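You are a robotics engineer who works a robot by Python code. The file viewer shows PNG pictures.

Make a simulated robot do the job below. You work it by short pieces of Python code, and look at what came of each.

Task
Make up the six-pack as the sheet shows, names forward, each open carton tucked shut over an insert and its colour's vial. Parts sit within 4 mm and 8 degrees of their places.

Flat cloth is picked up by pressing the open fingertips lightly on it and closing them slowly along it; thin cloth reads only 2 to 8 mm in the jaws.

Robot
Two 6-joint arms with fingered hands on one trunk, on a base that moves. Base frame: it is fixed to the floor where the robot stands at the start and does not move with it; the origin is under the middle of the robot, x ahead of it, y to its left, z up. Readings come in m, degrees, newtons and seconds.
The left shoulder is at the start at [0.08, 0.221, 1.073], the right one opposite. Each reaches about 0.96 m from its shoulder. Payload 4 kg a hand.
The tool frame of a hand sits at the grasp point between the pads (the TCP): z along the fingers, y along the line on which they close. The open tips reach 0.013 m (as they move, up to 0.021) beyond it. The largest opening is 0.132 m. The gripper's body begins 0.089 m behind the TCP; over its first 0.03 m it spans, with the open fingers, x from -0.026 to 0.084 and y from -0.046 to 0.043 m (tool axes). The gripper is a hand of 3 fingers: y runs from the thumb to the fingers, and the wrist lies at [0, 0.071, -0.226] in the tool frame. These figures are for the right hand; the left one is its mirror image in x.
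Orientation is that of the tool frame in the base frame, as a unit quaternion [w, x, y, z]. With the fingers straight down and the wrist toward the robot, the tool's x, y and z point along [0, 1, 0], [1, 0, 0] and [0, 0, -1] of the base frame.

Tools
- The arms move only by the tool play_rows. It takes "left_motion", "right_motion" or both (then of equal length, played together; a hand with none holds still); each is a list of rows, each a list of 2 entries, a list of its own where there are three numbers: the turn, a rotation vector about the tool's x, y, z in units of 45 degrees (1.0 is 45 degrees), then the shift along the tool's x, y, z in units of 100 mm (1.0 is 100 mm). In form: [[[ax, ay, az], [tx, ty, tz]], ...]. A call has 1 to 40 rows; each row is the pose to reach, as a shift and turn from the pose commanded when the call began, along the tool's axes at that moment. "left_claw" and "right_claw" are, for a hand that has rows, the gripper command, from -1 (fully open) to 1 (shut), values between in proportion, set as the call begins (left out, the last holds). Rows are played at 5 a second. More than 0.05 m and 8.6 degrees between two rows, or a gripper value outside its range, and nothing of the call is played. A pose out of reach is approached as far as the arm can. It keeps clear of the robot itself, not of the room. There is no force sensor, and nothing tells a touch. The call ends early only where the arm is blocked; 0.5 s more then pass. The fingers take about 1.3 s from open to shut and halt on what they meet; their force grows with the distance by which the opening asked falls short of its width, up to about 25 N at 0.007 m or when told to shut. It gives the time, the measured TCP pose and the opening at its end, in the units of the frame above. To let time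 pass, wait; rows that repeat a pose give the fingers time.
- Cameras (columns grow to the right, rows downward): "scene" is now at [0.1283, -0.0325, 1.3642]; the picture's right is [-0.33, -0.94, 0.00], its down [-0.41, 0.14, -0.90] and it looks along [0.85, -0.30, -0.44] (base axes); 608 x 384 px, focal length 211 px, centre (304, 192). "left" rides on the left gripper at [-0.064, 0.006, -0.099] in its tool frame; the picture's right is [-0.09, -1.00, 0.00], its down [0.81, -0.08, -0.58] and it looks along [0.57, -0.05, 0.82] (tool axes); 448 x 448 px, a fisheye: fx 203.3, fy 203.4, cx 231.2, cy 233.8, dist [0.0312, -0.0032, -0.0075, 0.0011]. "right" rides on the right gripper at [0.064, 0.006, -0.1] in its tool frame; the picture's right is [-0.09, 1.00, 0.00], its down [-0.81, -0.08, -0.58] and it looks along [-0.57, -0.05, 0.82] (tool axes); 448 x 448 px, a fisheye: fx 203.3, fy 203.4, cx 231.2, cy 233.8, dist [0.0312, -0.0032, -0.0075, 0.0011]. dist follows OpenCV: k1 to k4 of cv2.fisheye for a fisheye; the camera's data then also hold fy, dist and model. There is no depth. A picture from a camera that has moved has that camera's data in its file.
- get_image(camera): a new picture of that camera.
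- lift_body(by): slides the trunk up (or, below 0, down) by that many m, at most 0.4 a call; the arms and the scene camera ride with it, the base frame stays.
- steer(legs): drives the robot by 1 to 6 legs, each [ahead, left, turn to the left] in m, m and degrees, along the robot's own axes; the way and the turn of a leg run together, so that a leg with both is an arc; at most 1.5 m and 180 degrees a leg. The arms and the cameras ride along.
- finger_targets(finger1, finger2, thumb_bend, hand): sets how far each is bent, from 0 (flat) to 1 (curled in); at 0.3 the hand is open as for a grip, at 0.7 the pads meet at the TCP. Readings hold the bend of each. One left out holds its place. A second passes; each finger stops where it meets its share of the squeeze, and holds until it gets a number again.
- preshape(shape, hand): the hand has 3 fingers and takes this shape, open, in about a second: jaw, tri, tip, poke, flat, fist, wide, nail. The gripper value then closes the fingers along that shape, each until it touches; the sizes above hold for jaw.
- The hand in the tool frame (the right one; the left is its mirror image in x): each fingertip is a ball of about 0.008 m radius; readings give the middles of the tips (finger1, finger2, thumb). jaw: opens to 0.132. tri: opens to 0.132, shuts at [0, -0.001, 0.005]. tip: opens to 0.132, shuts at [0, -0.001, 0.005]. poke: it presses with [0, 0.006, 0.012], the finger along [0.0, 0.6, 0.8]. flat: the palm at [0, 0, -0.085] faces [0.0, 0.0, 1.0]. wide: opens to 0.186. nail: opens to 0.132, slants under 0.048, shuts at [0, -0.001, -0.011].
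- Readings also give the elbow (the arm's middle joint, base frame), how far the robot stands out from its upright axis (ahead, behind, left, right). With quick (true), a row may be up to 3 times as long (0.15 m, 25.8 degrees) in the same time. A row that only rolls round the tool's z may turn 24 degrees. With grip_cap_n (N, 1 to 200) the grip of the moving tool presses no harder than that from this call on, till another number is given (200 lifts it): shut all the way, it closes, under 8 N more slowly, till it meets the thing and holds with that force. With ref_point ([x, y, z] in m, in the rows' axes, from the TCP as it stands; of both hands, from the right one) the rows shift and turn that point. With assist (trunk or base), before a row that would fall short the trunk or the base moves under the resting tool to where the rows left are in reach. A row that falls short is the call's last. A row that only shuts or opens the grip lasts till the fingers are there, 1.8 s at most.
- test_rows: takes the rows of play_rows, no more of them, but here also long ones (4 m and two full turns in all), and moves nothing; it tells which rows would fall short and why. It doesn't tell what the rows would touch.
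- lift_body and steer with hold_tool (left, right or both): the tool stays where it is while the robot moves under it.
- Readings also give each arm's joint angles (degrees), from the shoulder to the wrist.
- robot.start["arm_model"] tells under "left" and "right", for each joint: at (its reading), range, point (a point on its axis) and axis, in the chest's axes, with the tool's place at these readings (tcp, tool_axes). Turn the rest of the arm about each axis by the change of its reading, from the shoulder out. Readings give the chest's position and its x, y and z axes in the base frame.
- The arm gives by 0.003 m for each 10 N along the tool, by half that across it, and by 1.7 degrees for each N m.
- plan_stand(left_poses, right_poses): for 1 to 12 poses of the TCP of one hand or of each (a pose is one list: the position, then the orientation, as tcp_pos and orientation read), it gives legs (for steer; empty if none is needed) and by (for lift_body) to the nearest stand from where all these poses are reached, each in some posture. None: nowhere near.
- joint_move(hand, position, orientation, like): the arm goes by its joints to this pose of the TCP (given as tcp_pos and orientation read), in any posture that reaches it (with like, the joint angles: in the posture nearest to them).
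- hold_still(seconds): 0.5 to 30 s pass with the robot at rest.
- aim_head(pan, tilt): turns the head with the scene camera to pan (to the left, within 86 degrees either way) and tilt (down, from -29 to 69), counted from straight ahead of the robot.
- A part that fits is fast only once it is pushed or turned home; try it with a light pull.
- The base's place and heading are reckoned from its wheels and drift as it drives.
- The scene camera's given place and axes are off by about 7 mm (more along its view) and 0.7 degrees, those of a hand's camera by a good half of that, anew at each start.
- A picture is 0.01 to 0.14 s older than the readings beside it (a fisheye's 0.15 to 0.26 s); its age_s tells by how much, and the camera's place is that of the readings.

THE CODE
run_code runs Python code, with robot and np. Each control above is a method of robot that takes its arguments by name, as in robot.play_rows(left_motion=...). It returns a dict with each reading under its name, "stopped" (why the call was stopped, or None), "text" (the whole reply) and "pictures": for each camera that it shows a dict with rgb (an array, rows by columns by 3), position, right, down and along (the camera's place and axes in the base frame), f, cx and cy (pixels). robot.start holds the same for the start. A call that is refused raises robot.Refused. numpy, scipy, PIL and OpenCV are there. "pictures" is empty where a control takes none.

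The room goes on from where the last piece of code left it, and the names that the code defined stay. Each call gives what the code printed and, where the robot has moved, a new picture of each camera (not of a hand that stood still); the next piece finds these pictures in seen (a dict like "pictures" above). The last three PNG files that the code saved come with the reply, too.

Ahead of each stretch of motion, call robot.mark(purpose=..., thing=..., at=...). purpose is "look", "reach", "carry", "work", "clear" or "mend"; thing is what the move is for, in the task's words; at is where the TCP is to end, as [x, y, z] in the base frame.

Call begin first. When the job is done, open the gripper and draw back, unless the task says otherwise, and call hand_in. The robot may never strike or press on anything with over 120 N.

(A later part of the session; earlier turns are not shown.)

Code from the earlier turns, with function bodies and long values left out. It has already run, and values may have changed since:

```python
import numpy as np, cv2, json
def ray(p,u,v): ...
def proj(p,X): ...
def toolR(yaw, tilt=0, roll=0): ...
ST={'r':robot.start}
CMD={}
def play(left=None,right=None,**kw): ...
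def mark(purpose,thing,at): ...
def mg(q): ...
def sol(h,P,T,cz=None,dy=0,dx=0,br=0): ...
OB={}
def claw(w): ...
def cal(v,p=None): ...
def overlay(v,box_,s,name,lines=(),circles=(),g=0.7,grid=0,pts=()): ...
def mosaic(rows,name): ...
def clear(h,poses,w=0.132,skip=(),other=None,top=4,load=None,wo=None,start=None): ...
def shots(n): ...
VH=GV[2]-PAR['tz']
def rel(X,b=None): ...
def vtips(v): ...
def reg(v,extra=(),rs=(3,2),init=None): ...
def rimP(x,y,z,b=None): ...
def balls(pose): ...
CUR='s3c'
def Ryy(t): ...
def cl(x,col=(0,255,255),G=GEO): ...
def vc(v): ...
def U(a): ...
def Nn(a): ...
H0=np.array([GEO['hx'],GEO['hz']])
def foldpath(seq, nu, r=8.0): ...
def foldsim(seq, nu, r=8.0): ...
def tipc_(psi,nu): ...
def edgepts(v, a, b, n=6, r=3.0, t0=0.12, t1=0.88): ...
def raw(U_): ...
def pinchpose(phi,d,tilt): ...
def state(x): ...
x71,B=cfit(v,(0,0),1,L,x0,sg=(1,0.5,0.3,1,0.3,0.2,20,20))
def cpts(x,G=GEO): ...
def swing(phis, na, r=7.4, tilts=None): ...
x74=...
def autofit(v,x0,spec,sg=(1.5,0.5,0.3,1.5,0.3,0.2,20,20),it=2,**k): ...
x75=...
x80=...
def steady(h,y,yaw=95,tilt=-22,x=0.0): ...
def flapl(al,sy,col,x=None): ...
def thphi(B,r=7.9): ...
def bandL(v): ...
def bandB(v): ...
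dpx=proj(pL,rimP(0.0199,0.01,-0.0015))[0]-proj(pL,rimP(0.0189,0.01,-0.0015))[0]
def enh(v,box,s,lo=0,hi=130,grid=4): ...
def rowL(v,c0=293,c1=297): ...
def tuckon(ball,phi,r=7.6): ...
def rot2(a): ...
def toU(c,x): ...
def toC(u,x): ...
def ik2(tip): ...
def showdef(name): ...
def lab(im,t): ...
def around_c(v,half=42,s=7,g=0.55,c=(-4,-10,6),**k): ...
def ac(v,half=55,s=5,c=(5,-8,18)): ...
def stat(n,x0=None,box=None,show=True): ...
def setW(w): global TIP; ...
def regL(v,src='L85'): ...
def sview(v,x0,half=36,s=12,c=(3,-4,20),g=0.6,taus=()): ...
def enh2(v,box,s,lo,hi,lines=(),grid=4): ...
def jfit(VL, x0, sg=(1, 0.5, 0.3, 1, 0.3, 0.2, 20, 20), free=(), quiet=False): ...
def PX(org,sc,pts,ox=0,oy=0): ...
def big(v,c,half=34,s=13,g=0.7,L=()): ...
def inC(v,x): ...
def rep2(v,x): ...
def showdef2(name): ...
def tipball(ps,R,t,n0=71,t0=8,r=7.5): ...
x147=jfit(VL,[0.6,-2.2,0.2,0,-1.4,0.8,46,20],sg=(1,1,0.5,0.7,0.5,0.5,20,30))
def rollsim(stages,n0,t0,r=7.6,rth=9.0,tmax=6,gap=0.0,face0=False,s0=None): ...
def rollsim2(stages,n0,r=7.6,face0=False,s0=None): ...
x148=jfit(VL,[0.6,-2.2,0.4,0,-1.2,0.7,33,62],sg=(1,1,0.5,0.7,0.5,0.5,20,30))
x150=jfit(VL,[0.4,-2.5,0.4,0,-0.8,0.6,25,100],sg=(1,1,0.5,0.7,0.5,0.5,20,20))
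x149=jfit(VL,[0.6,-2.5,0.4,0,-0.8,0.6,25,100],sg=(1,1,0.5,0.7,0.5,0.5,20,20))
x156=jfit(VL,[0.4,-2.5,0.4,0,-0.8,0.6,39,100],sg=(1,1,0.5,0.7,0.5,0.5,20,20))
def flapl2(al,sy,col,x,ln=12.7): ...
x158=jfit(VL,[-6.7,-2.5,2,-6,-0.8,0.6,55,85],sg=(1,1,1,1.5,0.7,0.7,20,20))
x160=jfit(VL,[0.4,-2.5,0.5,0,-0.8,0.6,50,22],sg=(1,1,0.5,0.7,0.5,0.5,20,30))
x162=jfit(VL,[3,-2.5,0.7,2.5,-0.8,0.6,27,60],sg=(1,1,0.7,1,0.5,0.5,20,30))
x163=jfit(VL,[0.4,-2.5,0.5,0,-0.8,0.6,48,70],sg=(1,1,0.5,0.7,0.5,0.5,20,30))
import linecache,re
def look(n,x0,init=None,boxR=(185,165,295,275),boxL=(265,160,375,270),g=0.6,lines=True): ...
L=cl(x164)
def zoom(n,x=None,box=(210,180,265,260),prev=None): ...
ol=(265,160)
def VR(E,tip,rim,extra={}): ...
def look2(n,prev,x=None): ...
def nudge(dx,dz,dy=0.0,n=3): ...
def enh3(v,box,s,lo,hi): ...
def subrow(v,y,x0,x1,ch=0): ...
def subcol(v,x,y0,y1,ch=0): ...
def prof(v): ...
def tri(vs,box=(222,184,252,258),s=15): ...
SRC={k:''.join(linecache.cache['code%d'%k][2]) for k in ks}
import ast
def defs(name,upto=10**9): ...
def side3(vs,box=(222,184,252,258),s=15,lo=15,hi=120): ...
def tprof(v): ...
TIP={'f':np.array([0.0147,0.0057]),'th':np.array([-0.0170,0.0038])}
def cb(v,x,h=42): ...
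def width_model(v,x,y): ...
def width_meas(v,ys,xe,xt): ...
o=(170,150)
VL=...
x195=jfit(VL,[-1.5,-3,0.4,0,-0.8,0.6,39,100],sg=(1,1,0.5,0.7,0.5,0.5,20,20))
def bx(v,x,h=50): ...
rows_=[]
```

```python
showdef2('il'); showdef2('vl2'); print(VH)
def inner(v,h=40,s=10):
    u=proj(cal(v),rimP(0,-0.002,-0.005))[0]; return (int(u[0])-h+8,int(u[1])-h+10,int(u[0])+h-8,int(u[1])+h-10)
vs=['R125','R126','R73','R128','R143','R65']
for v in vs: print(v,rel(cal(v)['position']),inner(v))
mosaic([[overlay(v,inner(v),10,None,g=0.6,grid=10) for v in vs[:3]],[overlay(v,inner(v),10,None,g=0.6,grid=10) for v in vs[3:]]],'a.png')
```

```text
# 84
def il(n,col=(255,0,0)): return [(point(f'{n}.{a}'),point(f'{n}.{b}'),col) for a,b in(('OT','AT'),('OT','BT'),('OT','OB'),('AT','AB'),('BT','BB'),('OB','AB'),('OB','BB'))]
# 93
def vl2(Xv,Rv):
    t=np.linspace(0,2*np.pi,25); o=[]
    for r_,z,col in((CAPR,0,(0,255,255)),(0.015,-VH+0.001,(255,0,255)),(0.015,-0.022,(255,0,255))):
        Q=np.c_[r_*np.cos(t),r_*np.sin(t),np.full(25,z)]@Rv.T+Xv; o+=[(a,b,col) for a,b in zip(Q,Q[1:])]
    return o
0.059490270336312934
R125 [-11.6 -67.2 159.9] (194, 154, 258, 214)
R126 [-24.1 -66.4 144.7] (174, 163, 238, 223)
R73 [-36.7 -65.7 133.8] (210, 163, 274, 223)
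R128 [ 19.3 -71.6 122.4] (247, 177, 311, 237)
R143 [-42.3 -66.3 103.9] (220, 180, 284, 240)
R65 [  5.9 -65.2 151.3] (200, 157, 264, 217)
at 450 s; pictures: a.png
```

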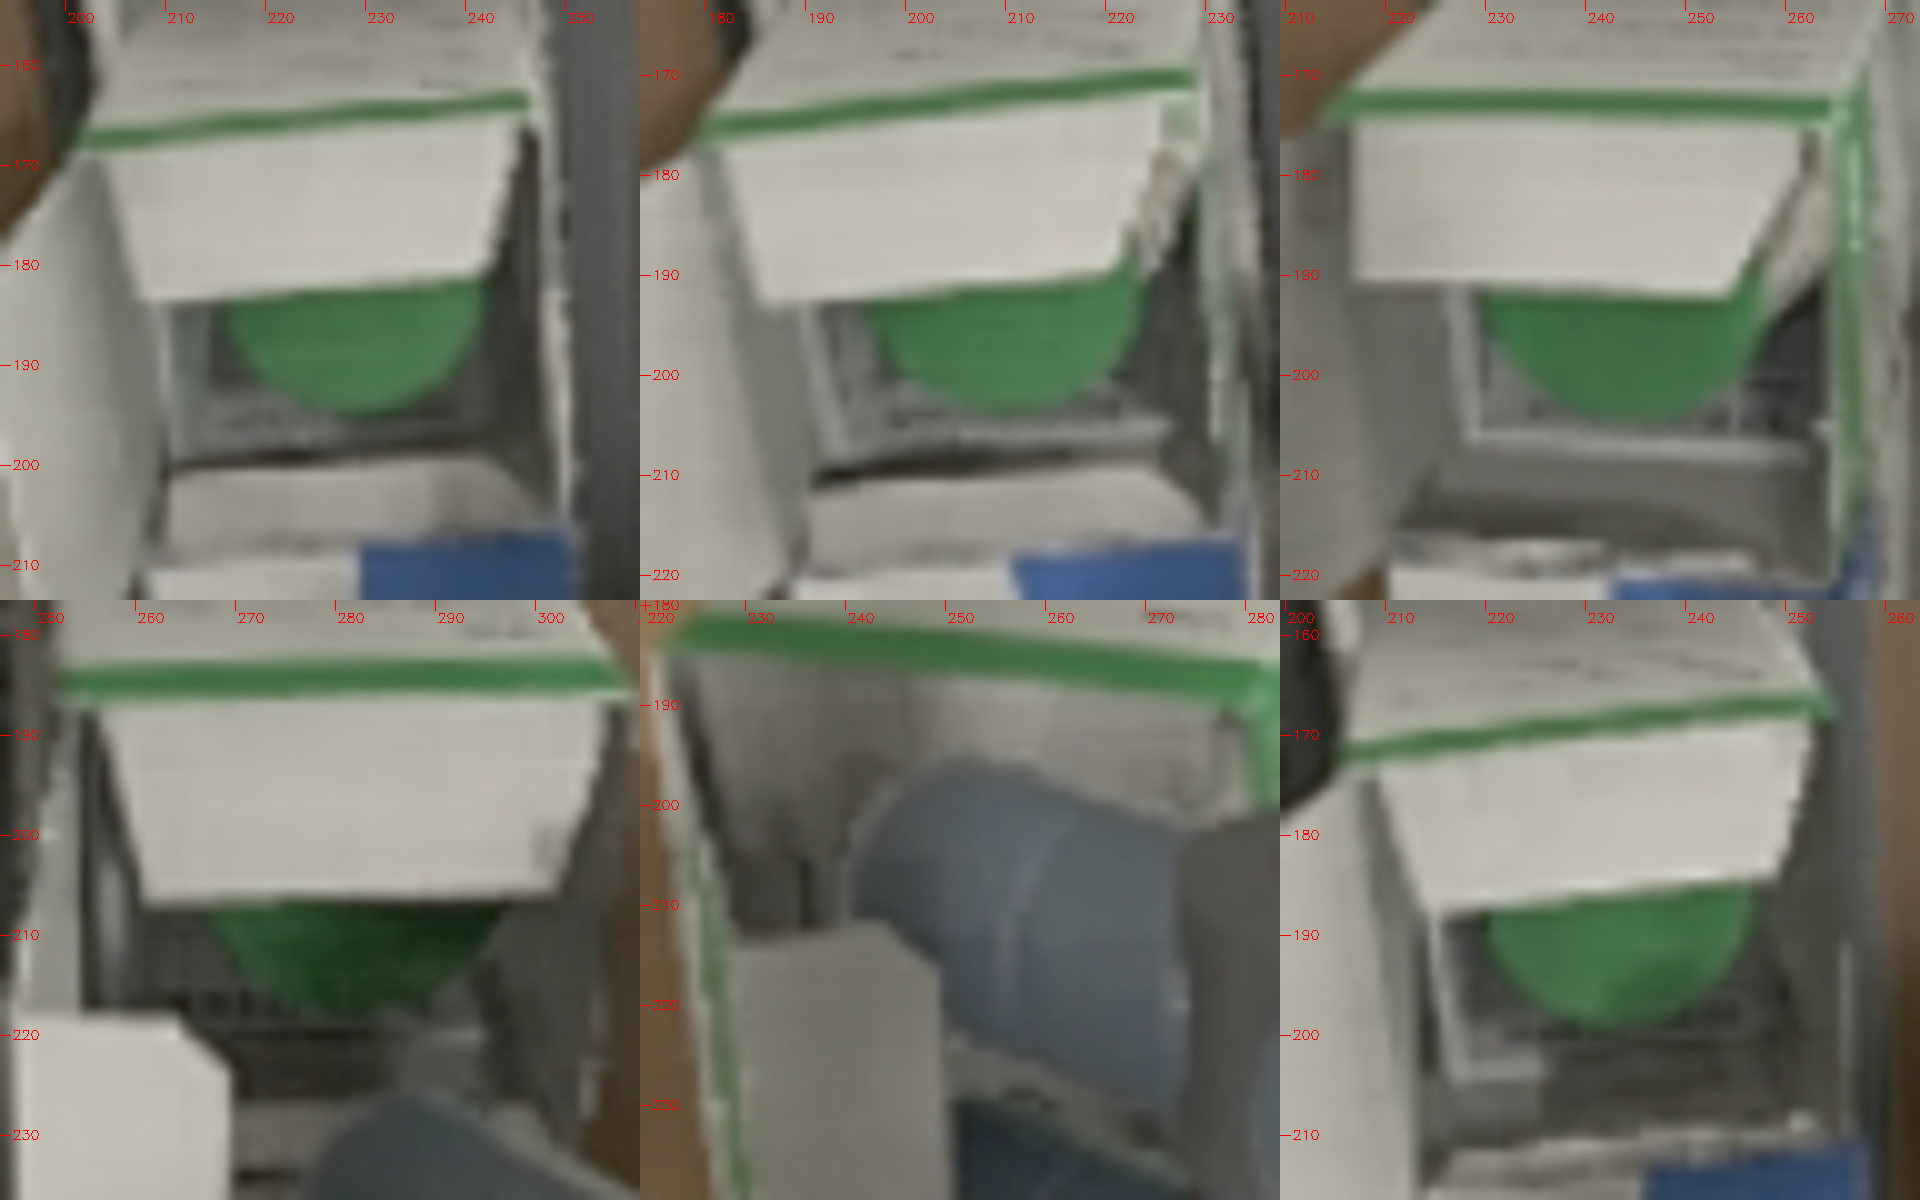

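```python
def tri2(obs_):
    A_=np.zeros((3,3)); b_=np.zeros(3)
    for v,(X,Y) in obs_.items():
        p=cal(v); d=ray(p,X,Y); d=d/np.linalg.norm(d); M_=np.eye(3)-np.outer(d,d); A_+=M_; b_+=M_@p['position']
    Q=np.linalg.solve(A_,b_); return rel(Q),[np.round(proj(cal(v),Q)[0]-u,1).tolist() for v,u in obs_.items()]
print('corner',tri2({'R73':(228.7,205.8),'R126':(193.8,207.2),'R65':(217.2,204.0),'R125':(211.3,198.2)}))
print('end',tri2({'R73':(262.5,208.0),'R126':(226.5,205.5),'R128':(295,220),'R125':(241.5,196)}))
print('cap left pt',tri2({'R73':(244.5,204.7),'R126':(210.5,203.2),'R128':(281,218.2),'R125':(229,194.3),'R65':(233.3,199)}))
print('flap tip back',tri2({'R125':(207.6,183.2),'R126':(186,193),'R128':(261.2,207)}))
print('flap tip front',tri2({'R125':(242.2,180.8),'R126':(221.5,189.3),'R128':(302,205.5)}))
print('flap root back',tri2({'R125':(203.8,169),'R126':(182,177),'R128':(256.3,187)}))
print('flap root front',tri2({'R125':(245.3,165),'R128':(307.5,185.7)}))
```

```text
corner (array([ 15.2,  13.8, -13. ]), [[-0.1, 0.1], [-0.3, 0.4], [-0.6, -1.3], [1.0, 0.7]])
end (array([-13.6,  14.3, -13.4]), [[-0.4, 0.1], [-0.6, -1.0], [-0.5, 0.3], [1.3, 0.5]])
cap left pt (array([-0.9,  8.4, -6.8]), [[0.5, -0.2], [-0.6, 0.2], [-0.8, 0.6], [-0.4, 0.5], [1.3, -1.1]])
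flap tip back (array([13.8, -9.3,  6.3]), [[0.2, 0.4], [-0.3, -0.4], [-0.0, -0.0]])
flap tip front (array([-13.4,  -8.5,   5.3]), [[-0.6, 0.1], [0.5, -0.4], [0.1, 0.4]])
flap root back (array([ 16.4, -19.4,  -2.1]), [[0.2, -0.1], [-0.1, -0.4], [-0.2, 0.5]])
flap root front (array([-17.6, -20. ,  -0.7]), [[0.1, -0.3], [-0.2, 0.4]])
at 450 s; pictures: none, as the robot has not moved
```

```python
for k in(314,315,316,317,318): print('---',k); print(SRC[k][:1100])
print('R195',inC('R195',x195).tolist(),balls(CMD['right']))
print('R158',inC('R158',x158).tolist(),x158); print('R160',inC('R160',x160).tolist(),x160); print('R156',inC('R156',x156).tolist(),x156)
print(rel(vtips('R157')).tolist(),rel(vtips('R158')).tolist(),rel(vtips('R159')).tolist())
```

```text
--- 314
trim('right','R156',0.7)
TIP={'f':np.array([0.0148,0.0052]),'th':np.array([-0.0160,0.0042])}
print(balls(CMD['right']),rel(CMD['right'][0]))
off=np.array([-1.0,0.2])
W_=[((-39,25.5),-14),((-33,19),-21),((-27.5,13),-26),((-22.5,11),-27),((-19.8,14.8),-26.5),((-16.8,19),-25.5),((-13.3,22.5),-24.5),((-9,25),-24),((-5,25.5),-24),((-3.8,21),-24.5),((-4.3,15),-25),((-5.5,11.3),-25),((-6,9.8),-25)]
p=[hp(np.array(c)-off,t,'f',y=-0.002) for c,t in W_]
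for q in p:
    f,t=balls(q); print(f+off,t+off,round(thphi(t+off,8.7),1),end='; ')
mark('mend','tuck flap of the green carton',p[-1][0])
r=play(right=p,right_claw=claw(0.015),grip_cap_n=200)
look(157,[0,-2.3,0,0,0,0,60,103],'R143',boxR=(195,160,305,270))
--- 315
trim('right','R157',0.6)
TIP={'f':np.array([0.0124,0.0052]),'th':np.array([-0.0134,0.0042])}
off=np.array([0.0,0.0])
W_=[((-6.8,9.7),-23.5),((-9.3,9.6),-21.5),((-12,9.9),-20),((-14.5,10.6),-18.5)]
p=[hp(np.array(c)-off,t,'f',y=-0.0018) for c,t in W_]
mark('mend','green carton tuck flap',p[-1][0])
r=play(right=p,right_claw=claw(0.0085))
look(158,[-3,-2.3,1,-3,0,0,45,90],'R157',boxR=(180,160,290,270))
--- 316
o=(180,160); ol=(265,160)
VL={'R158':{'BRT-FRT':PX(o,8,[(260,212),(480,212),(690,215)]),'hR-hL':PX(o,8,[(226,260),(243,370),(255,450)]),'eL-eR':PX(o,8,[(393,440),(412,630),(435,830)]),'hR-eR':PX(o,8,[(255,255),(310,320),(375,400)]),'FRT-FLT':PX(o,8,[(703,240),(705,310)]),'tL-tR':PX(o,8,[(578,490),(583,630),(585,780)]),'nR-mR':PX(o,8,[(420,420),(500,421)])},
    'L158':{'eL-eR':PX(ol,8,[(1285,656),(1380,642),(1465,630)],880),'hL-eL':PX(ol,8,[(1100,310),(1140,410),(1180,510)],880),'hR-hL':PX(ol,8,[(1110,270),(1330,284)],880),'hR-eR':PX(ol,8,[(1368,310),(1472,600)],880),'tL-tR':PX(ol,8,[(1310,678),(1400,664)],880)}}
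x158=jfit(VL,[-6.7,-2.5,2,-6,-0.8,0.6,55,85],sg=(1,1,1,1.5,0.7,0.7,20,20)); rep2('R158',x158)
L=cl(x158)
mosaic([[overlay('R158',(180,160,290,270),8,None,lines=L,g=0.6,circles=vc('R158')),overlay('L158',(265,160,375,270),8,None,g=0.6,lines=L)]],'a.png')
print(balls(CMD['right']))
--- 317
TIP={'f':np.array([0.0182,0.0052]),'th':np.array([-0.0186,0.0041])}
W_=[((-15,11),-19),((-14.5,11.5),-20),((-13,11.5),-20)]
p=[hp(np.array(c),t,'f',y=-0.0018) for c,t in W_]
print(balls(CMD['right']),[balls(q) for q in p])
mark('mend','green carton tuck flap',p[-1][0])
r=play(right=p,right_claw=claw(0.02))
look(159,[0,-2.3,0.5,0,0,0,55,80],'R158',boxR=(185,160,295,270))
--- 318
W_=[((-19,13.5),-20),((-25,14.5),-21),((-30,18),-20),((-32,25),-18.5),((-31,32),-17)]
p=[hp(np.array(c),t,'f',y=-0.002) for c,t in W_]
for q in p:
    f,t=balls(q); print(f,t,round(thphi(t,8.7),1),end='; ')
mark('mend','green carton tuck flap',rimP(-0.011,-0.002,0.048))
r=play(right=p)
TIP={'f':np.array([0.0143,0.0052]),'th':np.array([-0.0147,0.0041])}
p=[hp(np.array(c),-17,'f',y=-0.0022) for c in((-27.5,35.5),(-25.5,38.5))]
r=play(right=p,right_claw=claw(0.0122))
look(160,[0.5,-2.5,0.5,0,-0.8,0.6,49.5,28],'R145',boxR=(175,150,285,260))
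R195 [[-27.4, -10.6, 28.6], [-27.8, 14.3, 28.3], [3.5, 1.9, 34.8]] [array([-30. ,  29.2]), array([ 1., 36.])]
R158 [[-3.0, -11.3, 15.9], [-4.7, 12.3, 15.8], [11.7, 1.0, 21.2]] [-5.8105 -2.484   1.1862 -5.3787 -1.0023  0.435  54.9914 85.9066]
R160 [[-24.1, -11.1, 40.6], [-24.6, 12.5, 40.5], [-3.4, 1.2, 48.6]] [ 0.9202 -2.5226  1.0083 -0.3443 -0.6502  0.5307 50.1031 20.2994]
R156 [[-48.0, -11.3, 27.1], [-49.3, 12.3, 27.2], [-7.6, 0.8, 32.4]] [  0.642   -2.8895   0.7475   0.0017  -0.4958   0.5745  37.6422 104.6122]
[[-4.6, -13.4, 9.6], [-4.8, 9.8, 9.0], [24.0, -2.0, 24.2]] [[-10.6, -13.8, 16.6], [-11.7, 9.9, 16.6], [3.9, -1.8, 23.4]] [[-11.7, -13.8, 13.5], [-11.9, 10.1, 12.5], [20.8, -0.6, 25.7]]
at 450 s; pictures: none, as the robot has not moved
```

```python
showdef2('toolR'); showdef2('sol'); showdef2('mg'); showdef2('inC'); showdef2('vtool')
def plates(x,al=12):
    P,O,R=cpts(x); out={}
    def quad(a,b,c,d,n=16): 
        s_,t_=np.meshgrid(np.linspace(0,1,n),np.linspace(0,1,2*n)); s_,t_=s_.reshape(-1,1),t_.reshape(-1,1)
        return (1-s_)*((1-t_)*a+t_*b)+s_*((1-t_)*d+t_*c)
    out['lid']=quad(P['hR'],P['eR'],P['eL'],P['hL']); out['tuck']=np.r_[quad(P['nR'],P['mR'],P['mL'],P['nL']),quad(P['mR'],P['tR'],P['tL'],P['mL'],8)]
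    out['rim']=np.concatenate([np.linspace(P[a],P[b],40) for a,b in(('FRT','BRT'),('FRT','FLT'),('FLT','BLT'),('BLT','BRT'))])
    c,s_=np.cos(np.radians(al)),np.sin(np.radians(al)); F=[]
    for sy in(1,-1):
        q=[O+R@np.array(v)/1000 for v in((17.3,sy*18.3,-0.7),(-16.5,sy*18.3,-0.7),(-12.2,sy*(18.3-12.7*c),-0.7+12.7*s_),(14.8,sy*(18.3-12.7*c),-0.7+12.7*s_))]; F.append(quad(*q,n=8))
    out['flap']=np.concatenate(F); return out
def digits(pose):
    P,T=pose; o={}
    for k,c,sg in(('f1',[0.012,*TIP['f']],1),('f2',[-0.012,*TIP['f']],1),('th',[0,*TIP['th']],-1)):
        c=np.array(c); u=np.array([0,sg*0.707,-0.707])
        o[k]=(np.array([P+T@(c+u*t) for t in np.linspace(0,0.024,13)]),np.array([P+T@(c+[dx,0,0.0102]) for dx in(-0.004,0,0.004)]))
    return o
def gapsto(pose,x,al=12,lim=3.0):
    PL=plates(x,al); o={}
    for k,(C,Nl) in digits(pose).items():
        for n,Q in PL.items():
            d=np.linalg.norm(C[:,None]-Q[None],axis=2).min()*1000-7.1; dn=np.linalg.norm(Nl[:,None]-Q[None],axis=2).min()*1000-0.7
            if d<lim: o[k+'-'+n]=round(d,1)
            if dn<lim: o[k+'nail-'+n]=round(dn,1)
    return o
def f2pose(c,tilt,roll,x):
    P,O,R=cpts(x); T=toolR(180,tilt,roll); return O+R@np.array(c,float)/1000-T@[-0.012,*TIP['f']],T
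for ro in(25,-25): print(ro,np.round(toolR(180,15,ro),2).tolist())
```

```text
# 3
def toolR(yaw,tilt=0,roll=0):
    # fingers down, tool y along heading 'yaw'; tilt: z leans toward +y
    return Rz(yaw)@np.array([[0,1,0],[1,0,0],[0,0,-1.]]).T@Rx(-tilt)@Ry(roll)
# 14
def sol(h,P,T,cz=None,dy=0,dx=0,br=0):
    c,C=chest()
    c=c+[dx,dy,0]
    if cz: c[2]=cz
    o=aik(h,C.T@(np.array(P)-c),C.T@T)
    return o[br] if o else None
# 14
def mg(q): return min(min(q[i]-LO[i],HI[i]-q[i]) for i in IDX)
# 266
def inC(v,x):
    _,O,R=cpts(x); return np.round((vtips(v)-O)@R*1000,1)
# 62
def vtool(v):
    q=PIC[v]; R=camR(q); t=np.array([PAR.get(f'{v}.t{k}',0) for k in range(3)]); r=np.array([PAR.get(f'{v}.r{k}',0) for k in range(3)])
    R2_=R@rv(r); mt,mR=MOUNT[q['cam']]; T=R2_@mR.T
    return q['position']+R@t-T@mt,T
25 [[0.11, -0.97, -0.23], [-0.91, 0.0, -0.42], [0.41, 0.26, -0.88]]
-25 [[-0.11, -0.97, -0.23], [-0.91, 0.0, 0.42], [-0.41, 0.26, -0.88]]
at 450 s; pictures: none, as the robot has not moved
```

```python
xs_=x195.copy(); xs_[2]=1.5; xs_[7]=103
print(np.round(inC('R195',xs_),1).tolist(), np.round([ (lambda O,R:(digits(CMD['right'])[k][0][0]-O)@R*1000)(*cpts(xs_)[1:]) for k in('f1','f2','th')],1).tolist())
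TL_,RO_=12,-24
Wp=[((-24,-8,33),-4,-6),((-17,-22,31),2,-12),((-11,-30,24),7,-18),((-7.5,-29,16),10,-22),((-7,-25,13.5),TL_,RO_),((-7.5,-22.3,13.2),TL_,RO_)]
for c,t,ro in Wp:
    q=f2pose(c,t,ro,xs_); s_=sol('right',*q); print(c,gapsto(q,xs_),np.round(s_).tolist() if s_ is not None else None, round(mg(s_),1) if s_ is not None else None)
print(ST['r']['right_joint angles'])
E_=H0+36.8*U(38.5)
for ta in(103,95,85,75,65,55):
    g_=38.5-ta; c=E_+8*U(g_)-5.0*Nn(g_); x_=np.r_[xs_[:7],ta]
    print(ta,np.round(c,1),gapsto(f2pose((c[0],-22.3,c[1]),TL_,RO_,xs_),x_))
```

```text
[[-27.4, -10.6, 29.6], [-27.8, 14.3, 29.3], [3.5, 1.9, 35.7]] [[-28.5, -10.1, 27.8], [-28.5, 13.9, 27.7], [2.6, 1.9, 34.5]]
(-24, -8, 33) {} [-18.0, -21.0, 0.0, 125.0, -9.0, -61.0, -158.0] 13.6
(-17, -22, 31) {} [-8.0, -17.0, 0.0, 122.0, 4.0, -66.0, -167.0] 4.7
(-11, -30, 24) {} [-2.0, -14.0, 0.0, 117.0, 14.0, -69.0, -172.0] 0.3
(-7.5, -29, 16) {} [1.0, -12.0, 0.0, 113.0, 18.0, -71.0, -173.0] -0.6
(-7, -25, 13.5) {'f2-lid': np.float64(1.4), 'f2-tuck': np.float64(2.5)} [2.0, -11.0, 0.0, 112.0, 20.0, -72.0, -172.0] 0.1
(-7.5, -22.3, 13.2) {'f2-lid': np.float64(-0.1), 'f2-tuck': np.float64(-0.2)} [1.0, -11.0, 0.0, 112.0, 20.0, -72.0, -171.0] 0.5
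[-30.9, -21.8, 0.0, 124.2, -26.6, -60.6, -144.5]
103 [-9.2 13.8] {'f2-lid': np.float64(0.3), 'f2-tuck': np.float64(-0.7)}
95 [-10.5  13.8] {'f2-lid': np.float64(0.9), 'f2-tuck': np.float64(-0.8)}
85 [-12.2  14. ] {'f2-lid': np.float64(1.7), 'f2-tuck': np.float64(-0.8)}
75 [-13.8  14.4] {'f2-lid': np.float64(2.3), 'f2-tuck': np.float64(-0.8)}
65 [-15.2  15.2] {'f2-lid': np.float64(2.8), 'f2-tuck': np.float64(-0.7)}
55 [-16.6  16.1] {'f2-tuck': np.float64(-0.6)}
at 450 s; pictures: none, as the robot has not moved
```

```python
def f2pose(c,tilt,roll,x,yaw=180):
    P,O,R=cpts(x); T=toolR(yaw,tilt,roll); return O+R@np.array(c,float)/1000-T@[-0.012,*TIP['f']],T
for yw in(150,160,170,180,190,200):
  for t,ro in((0,-15),(10,-15),(10,-24),(0,-24)):
    q=f2pose((-8.3,-22.3,13),t,ro,xs_,yw); s_=sol('right',*q)
    print(yw,t,ro,round(mg(s_),1) if s_ is not None else None,gapsto(q,xs_,lim=2),end=' | ')
  print()
```

```text
150 0 -15 26.1 {'f2-lid': np.float64(-0.8), 'f2-tuck': np.float64(-3.5)} | 150 10 -15 28.6 {'f2-lid': np.float64(-2.0), 'f2-tuck': np.float64(-3.1)} | 150 10 -24 28.1 {'f2-lid': np.float64(-1.0), 'f2-tuck': np.float64(-2.3)} | 150 0 -24 25.9 {'f2-lid': np.float64(-0.0), 'f2-tuck': np.float64(-2.7)} | 
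160 0 -15 26.6 {'f2-lid': np.float64(-0.3), 'f2-tuck': np.float64(-2.5)} | 160 10 -15 26.5 {'f2-lid': np.float64(-1.4), 'f2-tuck': np.float64(-2.3)} | 160 10 -24 23.1 {'f2-lid': np.float64(-0.4), 'f2-tuck': np.float64(-1.6)} | 160 0 -24 25.3 {'f2-lid': np.float64(0.5), 'f2-tuck': np.float64(-1.9)} | 
170 0 -15 16.3 {'f2-lid': np.float64(0.3), 'f2-tuck': np.float64(-1.8)} | 170 10 -15 14.6 {'f2-lid': np.float64(-0.7), 'f2-tuck': np.float64(-1.6)} | 170 10 -24 10.6 {'f2-lid': np.float64(0.1), 'f2-tuck': np.float64(-1.0)} | 170 0 -24 8.7 {'f2-lid': np.float64(0.6), 'f2-tuck': np.float64(-1.1)} | 
180 0 -15 1.8 {'f2-lid': np.float64(0.6), 'f2-tuck': np.float64(-1.0)} | 180 10 -15 3.3 {'f2-lid': np.float64(-0.2), 'f2-tuck': np.float64(-0.9)} | 180 10 -24 -0.3 {'f2-lid': np.float64(0.5), 'f2-tuck': np.float64(-0.4)} | 180 0 -24 -5.3 {'f2-lid': np.float64(0.6), 'f2-tuck': np.float64(-0.5)} | 
190 0 -15 -4.8 {'f2-lid': np.float64(0.6), 'f2-tuck': np.float64(-0.4)} | 190 10 -15 -7.2 {'f2-lid': np.float64(0.2), 'f2-tuck': np.float64(-0.3)} | 190 10 -24 -6.0 {'f2-lid': np.float64(0.6), 'f2-tuck': np.float64(0.1)} | 190 0 -24 0.7 {'f2-lid': np.float64(0.6), 'f2-tuck': np.float64(0.1)} | 
200 0 -15 6.6 {'f2-lid': np.float64(0.6), 'f2-tuck': np.float64(0.1)} | 200 10 -15 0.9 {'f2-lid': np.float64(0.4), 'f2-tuck': np.float64(0.1)} | 200 10 -24 2.7 {'f2-lid': np.float64(0.6), 'f2-tuck': np.float64(0.5), 'th-lid': np.float64(1.3), 'th-rim': np.float64(0.9)} | 200 0 -24 10.1 {'f2-lid': np.float64(0.6), 'f2-tuck': np.float64(0.5)} |
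at 450 s; pictures: none, as the robot has not moved
```

```python
def thpose(c,tilt,roll,x,yaw=180):
    P,O,R=cpts(x); T=toolR(yaw,tilt,roll); return O+R@np.array(c,float)/1000-T@[0,*TIP['th']],T
TIPk=dict(TIP); TIP={'f':np.array([0.030,0.0055]),'th':np.array([-0.0170,0.0042])}
def inX(P_,x):
    _,O,R=cpts(x); return np.round((np.array(P_)-O)@R*1000,1)
for yw in(135,150,165):
  for t,ro in((0,-10),(0,-20),(-10,-10),(-10,-20),(10,-10)):
    q=thpose((-8.6,-22.0,13),t,ro,xs_,yw); s_=sol('right',*q); D_=digits(q)
    print(yw,t,ro,round(mg(s_),1) if s_ is not None else None,{k:float(v) for k,v in gapsto(q,xs_,lim=2.5).items()},inX(D_['f1'][0][0],xs_),inX(D_['f2'][0][0],xs_),inX(D_['th'][1][1],xs_))
showdef2('clear')
```

```text
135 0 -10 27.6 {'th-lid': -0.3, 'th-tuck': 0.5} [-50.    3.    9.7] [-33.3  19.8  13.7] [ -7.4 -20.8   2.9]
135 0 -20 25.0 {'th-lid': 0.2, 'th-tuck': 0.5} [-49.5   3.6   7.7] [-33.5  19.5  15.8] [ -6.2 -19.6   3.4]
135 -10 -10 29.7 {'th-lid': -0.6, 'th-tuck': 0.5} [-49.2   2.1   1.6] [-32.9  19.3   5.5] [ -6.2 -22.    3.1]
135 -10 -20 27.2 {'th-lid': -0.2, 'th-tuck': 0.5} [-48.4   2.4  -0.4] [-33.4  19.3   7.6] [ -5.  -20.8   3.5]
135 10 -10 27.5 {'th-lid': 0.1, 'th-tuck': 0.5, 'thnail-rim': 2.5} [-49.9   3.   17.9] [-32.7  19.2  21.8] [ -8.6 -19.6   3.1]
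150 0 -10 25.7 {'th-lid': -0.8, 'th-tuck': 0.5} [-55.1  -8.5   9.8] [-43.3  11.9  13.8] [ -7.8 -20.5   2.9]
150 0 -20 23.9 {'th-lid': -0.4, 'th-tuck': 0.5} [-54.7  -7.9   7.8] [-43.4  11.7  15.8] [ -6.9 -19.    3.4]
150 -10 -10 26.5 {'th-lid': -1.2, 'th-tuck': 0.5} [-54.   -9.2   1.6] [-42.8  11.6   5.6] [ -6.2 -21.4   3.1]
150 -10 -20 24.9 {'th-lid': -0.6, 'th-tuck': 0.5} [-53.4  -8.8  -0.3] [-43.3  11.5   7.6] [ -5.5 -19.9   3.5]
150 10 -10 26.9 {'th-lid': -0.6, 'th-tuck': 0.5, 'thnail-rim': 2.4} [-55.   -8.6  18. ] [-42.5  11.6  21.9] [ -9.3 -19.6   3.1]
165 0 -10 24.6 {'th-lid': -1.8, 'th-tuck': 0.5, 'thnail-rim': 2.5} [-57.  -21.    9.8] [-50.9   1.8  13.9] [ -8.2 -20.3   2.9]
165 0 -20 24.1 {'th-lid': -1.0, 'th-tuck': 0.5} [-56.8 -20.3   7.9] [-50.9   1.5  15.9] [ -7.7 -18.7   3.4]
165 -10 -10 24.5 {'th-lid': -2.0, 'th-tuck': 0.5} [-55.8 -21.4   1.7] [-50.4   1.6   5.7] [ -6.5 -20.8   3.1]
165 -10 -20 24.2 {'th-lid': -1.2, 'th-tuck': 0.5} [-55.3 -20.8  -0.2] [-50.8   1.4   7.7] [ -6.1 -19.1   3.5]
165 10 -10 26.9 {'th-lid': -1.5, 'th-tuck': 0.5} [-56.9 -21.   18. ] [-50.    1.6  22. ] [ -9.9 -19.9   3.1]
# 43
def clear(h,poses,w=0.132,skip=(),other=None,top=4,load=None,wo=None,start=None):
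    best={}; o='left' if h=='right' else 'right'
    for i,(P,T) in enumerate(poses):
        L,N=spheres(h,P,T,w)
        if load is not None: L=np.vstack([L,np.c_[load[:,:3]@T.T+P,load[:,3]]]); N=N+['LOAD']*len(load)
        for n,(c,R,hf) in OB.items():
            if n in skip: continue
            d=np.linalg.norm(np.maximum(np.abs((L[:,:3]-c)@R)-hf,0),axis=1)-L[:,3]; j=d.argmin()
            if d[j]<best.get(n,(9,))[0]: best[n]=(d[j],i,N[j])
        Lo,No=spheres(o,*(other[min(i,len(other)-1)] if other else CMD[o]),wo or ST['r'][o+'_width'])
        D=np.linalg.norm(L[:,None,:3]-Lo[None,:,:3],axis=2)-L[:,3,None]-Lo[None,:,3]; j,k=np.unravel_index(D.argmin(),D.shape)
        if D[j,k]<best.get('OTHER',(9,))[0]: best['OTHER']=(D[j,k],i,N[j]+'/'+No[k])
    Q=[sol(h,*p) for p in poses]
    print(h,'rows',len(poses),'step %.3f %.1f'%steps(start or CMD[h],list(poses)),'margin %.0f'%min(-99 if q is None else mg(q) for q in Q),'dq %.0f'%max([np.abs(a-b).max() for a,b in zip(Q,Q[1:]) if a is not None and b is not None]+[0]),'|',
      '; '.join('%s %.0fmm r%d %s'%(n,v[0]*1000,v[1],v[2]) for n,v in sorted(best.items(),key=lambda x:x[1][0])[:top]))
at 450 s; pictures: none, as the robot has not moved
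```

```python
setW(0.04)
off_=np.array([1.0,-0.3,1.3])
Wp=[((11,-6,38),173,-7,-3),((7,-16,37),166,-4,-7),((2,-26,33),159,-2,-10),((-3,-31,26),152,1,-13),((-6.5,-31.5,19.5),145,3,-16),((-8,-29.5,15),140,5,-18),((-8.3,-27,13.5),138,5,-18)]
p=[thpose(np.array(c)-off_,t,ro,xs_,yw) for c,yw,t,ro in Wp]
for c,yw,t,ro in Wp: print({k:float(v) for k,v in gapsto(thpose(c,t,ro,xs_,yw),xs_,lim=6).items()})
print([k for k in OB])
clear('right',p,w=0.04,skip=[k for k in OB if k.startswith(CUR)],top=6)
```

```text
{}
{}
{}
{}
{'th-lid': 5.8}
{'th-lid': 4.9}
{'th-lid': 3.5, 'th-tuck': 4.3, 'thnail-rim': 4.8, 'thnail-flap': 5.9}
['table', 'nest', 'orange', 'lid', 'ovial', 'sheet', 'wall', 'door', 'orangelid', 'tray2', 'ins1A', 'ins1B', 's1b', 's2', 's6', 's5', 'orangetuk', 'orangefL', 'orangefR', 'holder', 's3c']
right rows 7 step 0.008 8.3 margin 22 dq 9 | s5 24mm r5 th; s2 25mm r6 f; OTHER 35mm r0 th/th; s1b 45mm r6 f; tray2 48mm r6 th; s6 54mm r5 th
at 450 s; pictures: none, as the robot has not moved
```

```python
mark('mend','green carton tuck flap',p[-1][0])
r=play(right=p+[p[-1]],right_claw=claw(0.04),grip_cap_n=200)
def boxat(v,P_,h=55):
    u=proj(cal(v),P_)[0]; return (int(u[0])-h,int(u[1])-h,int(u[0])+h,int(u[1])+h)
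shots(196); reg('R196',rs=(3,2,1.5)); regL('L196','L163b'); print(inC('R196',xs_).tolist(),r['right_fingertips'],'dx',round((bandL('L196')-bandL('L163b'))/dpx[1],2))
bR=boxat('R196',rimP(-0.005,-0.008,0.01)); L=cl(xs_); print(bR)
mosaic([[overlay('R196',bR,8,None,lines=L,g=0.6,grid=10,circles=vc('R196')),overlay('L196',(265,160,375,270),8,None,g=0.6,lines=L,grid=10)],[overlay('R196',bR,8,None,g=0.6),overlay('L196',(265,160,375,270),8,None,g=0.6)]],'a.png')
```

```text
t 451.9 stopped None chest [0.2777, -0.0045, 1.4708]
  right [ 0.3749 -0.1119  0.9163] err mm [-1.3 -1.6  1.5] deg 0.3 w 0.0378 q [-24.3, -23.6, 0.0, 124.0, -27.0, -72.4, -104.3]
Traceback (most recent call last):
  File "code383", line 5, in <module>
    shots(196); reg('R196',rs=(3,2,1.5)); regL('L196','L163b'); print(inC('R196',xs_).tolist(),r['right_fingertips'],'dx',round((bandL('L196')-bandL('L163b'))/dpx[1],2))
                ~~~^^^^^^^^^^^^^^^^^^^^^
  File "code106", line 9, in reg
    auto(v,E_('table','top')+ET+[e for b in SS for e in E_(b,'tv')]+[e for b in extra for e in E_(b)],[TR,CUR]+SS+list(extra),r=r_); ba(only=fr(),views=[v],verbose=False)
           ~~^^^^^^^^^^^^^^^
TypeError: 'numpy.ndarray' object is not callable
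at 452 s; pictures: scene, right
```

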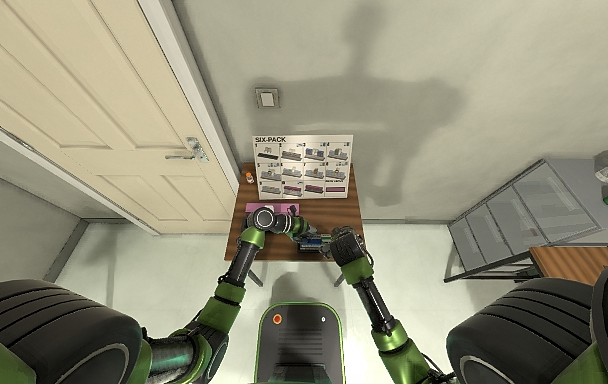

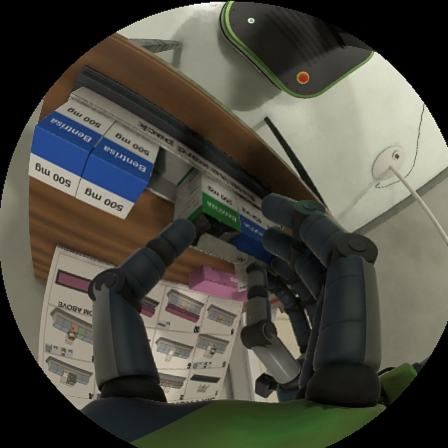

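```python
ks=sorted([int(k[4:]) for k in linecache.cache if re.fullmatch(r'code\d+',k)])
SRC={k:''.join(linecache.cache['code%d'%k][2]) for k in ks}
def fixfuns():
    names={}
    for k in ks:
        try: t=ast.parse(SRC[k])
        except Exception: continue
        for n in t.body:
            if isinstance(n,ast.FunctionDef): names[n.name]=(k,ast.get_source_segment(SRC[k],n))
    bad=[n for n in names if not callable(globals().get(n))]
    return bad,names
bad,names=fixfuns(); print(bad)
exec(names['E_'][1])
def boxat(v,P_,h=55):
    u=proj(cal(v),P_)[0]; return (int(u[0])-h,int(u[1])-h,int(u[0])+h,int(u[1])+h)
reg('R196',rs=(3,2,1.5)); regL('L196','L163b'); print(inC('R196',xs_).tolist(),r['right_fingertips'],'dx',round((bandL('L196')-bandL('L163b'))/dpx[1],2))
bR=boxat('R196',rimP(-0.005,-0.008,0.003)); L=cl(xs_); print(bR)
mosaic([[overlay('R196',bR,8,None,lines=L,g=0.6,grid=10,circles=vc('R196')),overlay('L196',(265,160,375,270),8,None,g=0.6,lines=L,grid=10)],[overlay('R196',bR,8,None,g=0.6),overlay('L196',(265,160,375,270),8,None,g=0.6)]],'a.png')
```

```text
['E_', 'vl', 'offt']
R196 t0=-1.1(0.3) r0=0.2(0.1) t1=1.4(0.3) r1=0.2(0.1) t2=1.1(0.2) r2=0.0(0.1)
[[-58.6, 1.6, 14.0], [-43.8, 18.8, 21.1], [-9.3, -28.7, 13.6]] [[0.0117, 0.0267, 0.0061], [-0.012, 0.0279, 0.0063], [0.0002, -0.03, 0.0049]] dx -0.94
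(148, 178, 258, 288)
at 452 s; pictures: a.png
```

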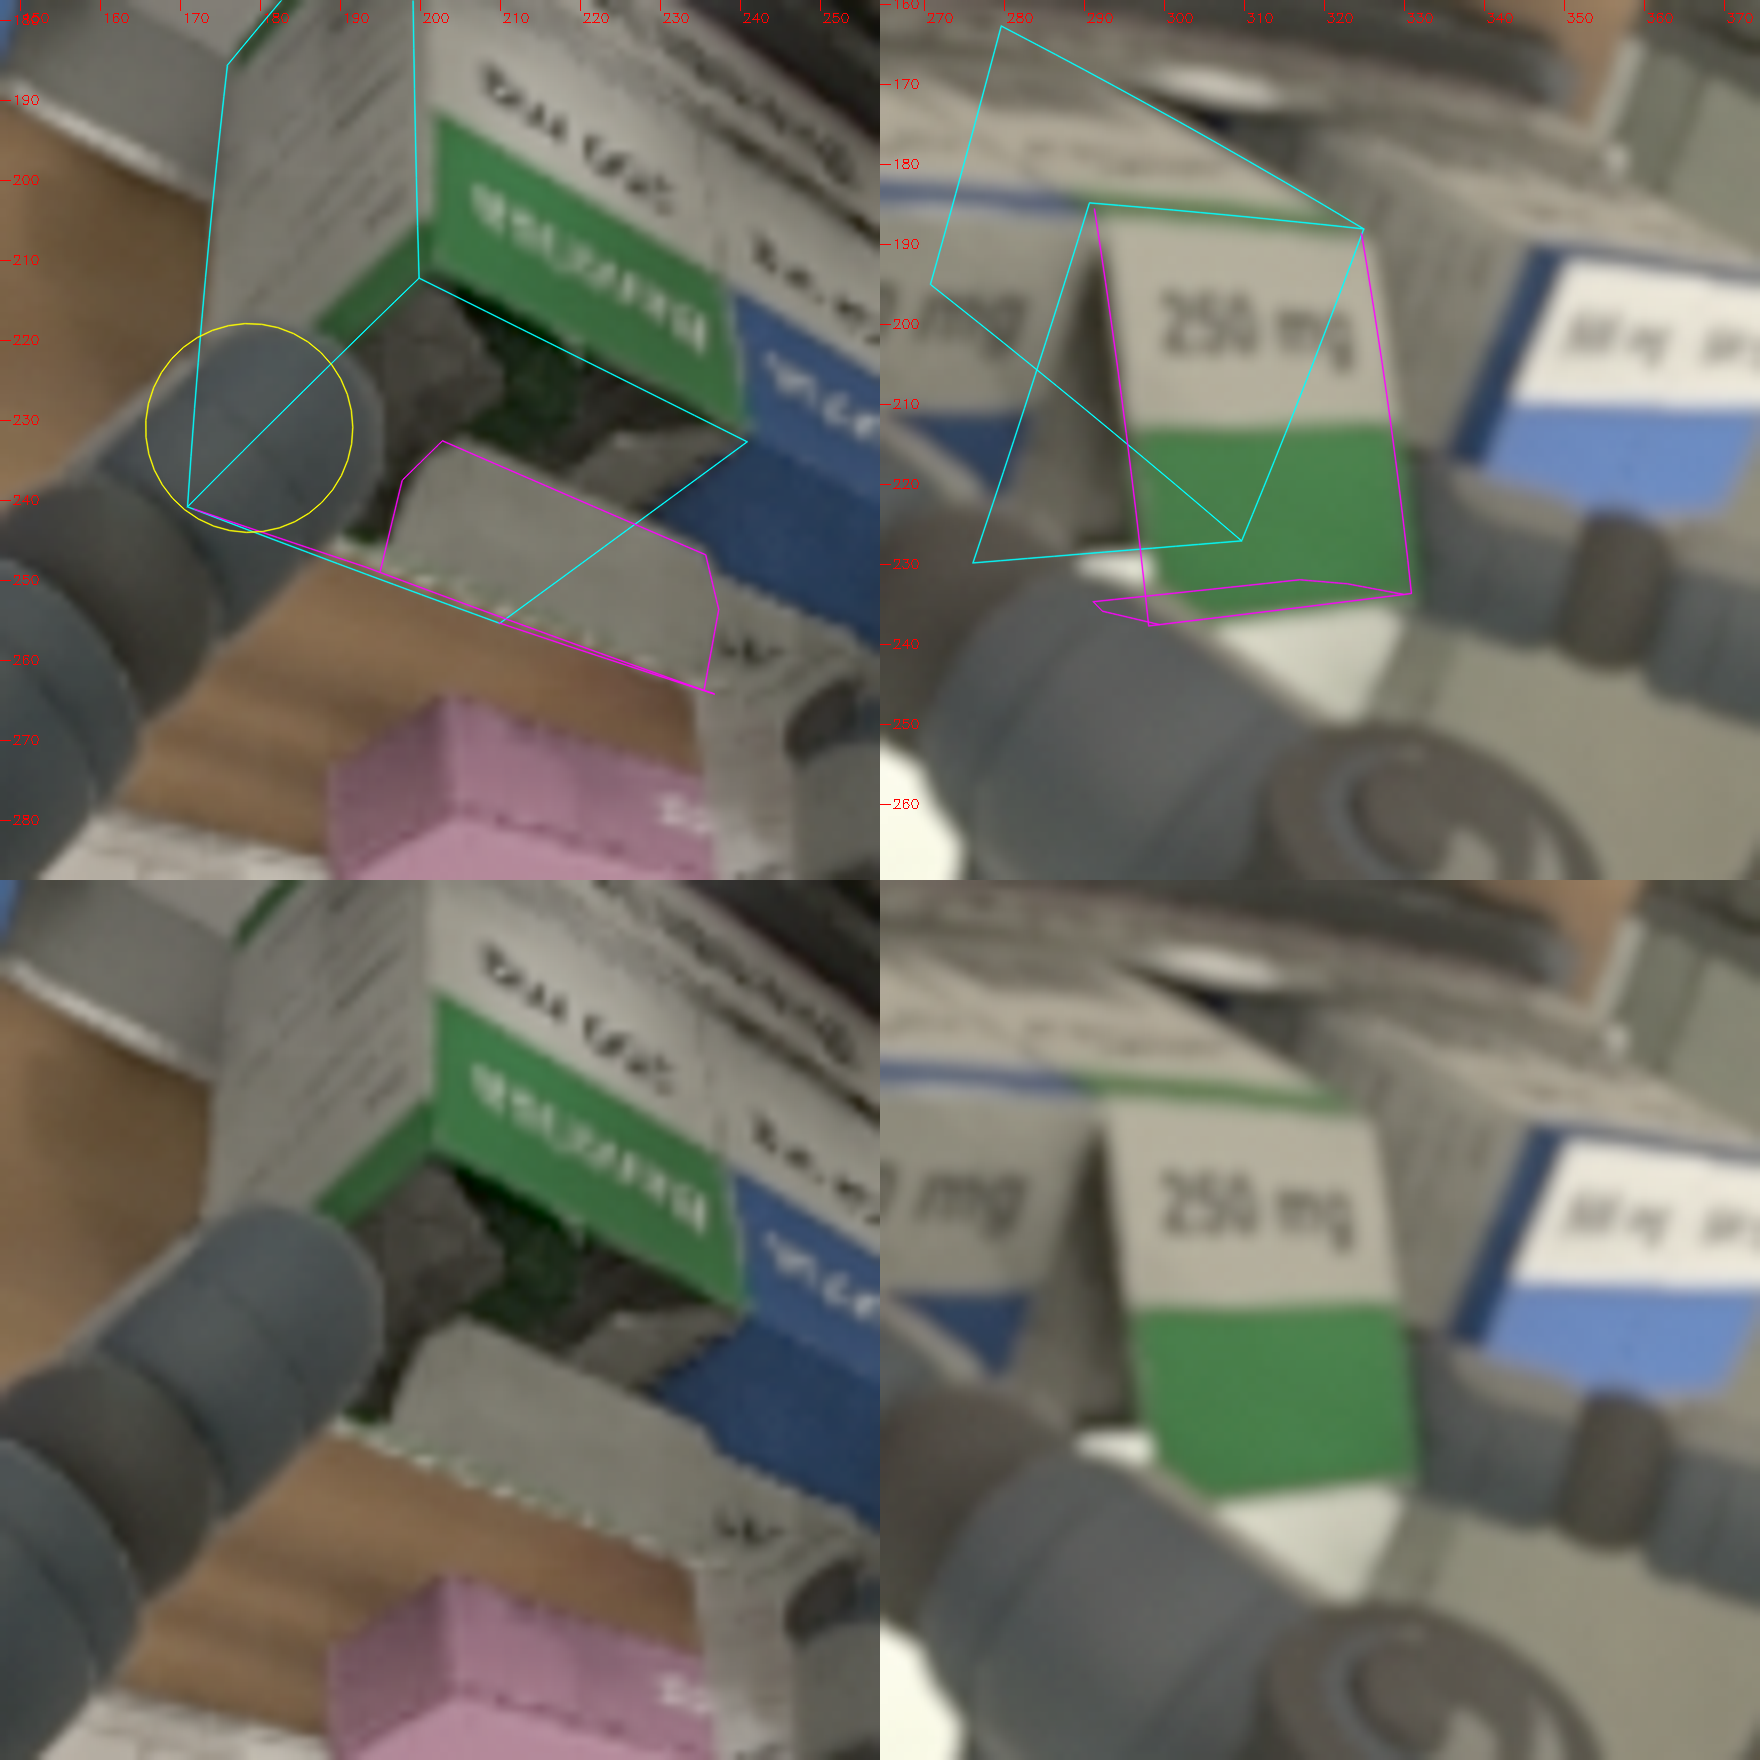

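```python
off_=np.array([-0.6,-1.4,1.3])
Wp=[(-8.6,-25,13.0),(-8.8,-22.0,13.0),(-11.5,-21.8,13.6),(-14.5,-21.8,14.5),(-17,-21.8,15.5)]
p=[thpose(np.array(c)-off_,5,-18,xs_,138) for c in Wp]
mark('mend','green carton tuck flap',p[-1][0])
r=play(right=p+[p[-1]])
def look3(n,x,init,bR=None):
    v='R%d'%n; shots(n); reg(v,init=init,rs=(3,2,1.5)); regL('L%d'%n,'L163b'); r=ST['r']
    print(inC(v,x).tolist(),r['right_fingertips'],'dx',round((bandL('L%d'%n)-bandL('L163b'))/dpx[1],2))
    bR=bR or boxat(v,rimP(-0.008,-0.008,0.003)); L=cl(x); print(bR)
    mosaic([[overlay(v,bR,8,None,lines=L,g=0.6,grid=10),overlay('L%d'%n,(265,160,375,270),8,None,g=0.6,lines=L,grid=10)],[overlay(v,bR,8,None,g=0.6),overlay('L%d'%n,(265,160,375,270),8,None,g=0.6)]],'a.png')
look3(197,np.r_[xs_[:7],65],'R196')
```

```text
t 453.3 stopped None chest [0.2775, -0.0045, 1.4708]
  right [ 0.3687 -0.1044  0.9187] err mm [-0.4 -0.4  1.9] deg 0.3 w 0.038 q [-26.6, -24.1, 0.0, 124.5, -28.0, -73.5, -102.4]
R197 t0=-0.5(0.2) r0=-0.2(0.1) t1=0.5(0.2) r1=0.0(0.1) t2=2.8(0.2) r2=-0.1(0.1)
[[-64.0, 9.4, 14.5], [-49.3, 26.6, 21.7], [-14.6, -20.9, 14.4]] [[0.0117, 0.0267, 0.0061], [-0.012, 0.0279, 0.0063], [0.0002, -0.03, 0.0049]] dx -0.96
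(137, 175, 247, 285)
at 453 s; pictures: scene, right, a.png
```

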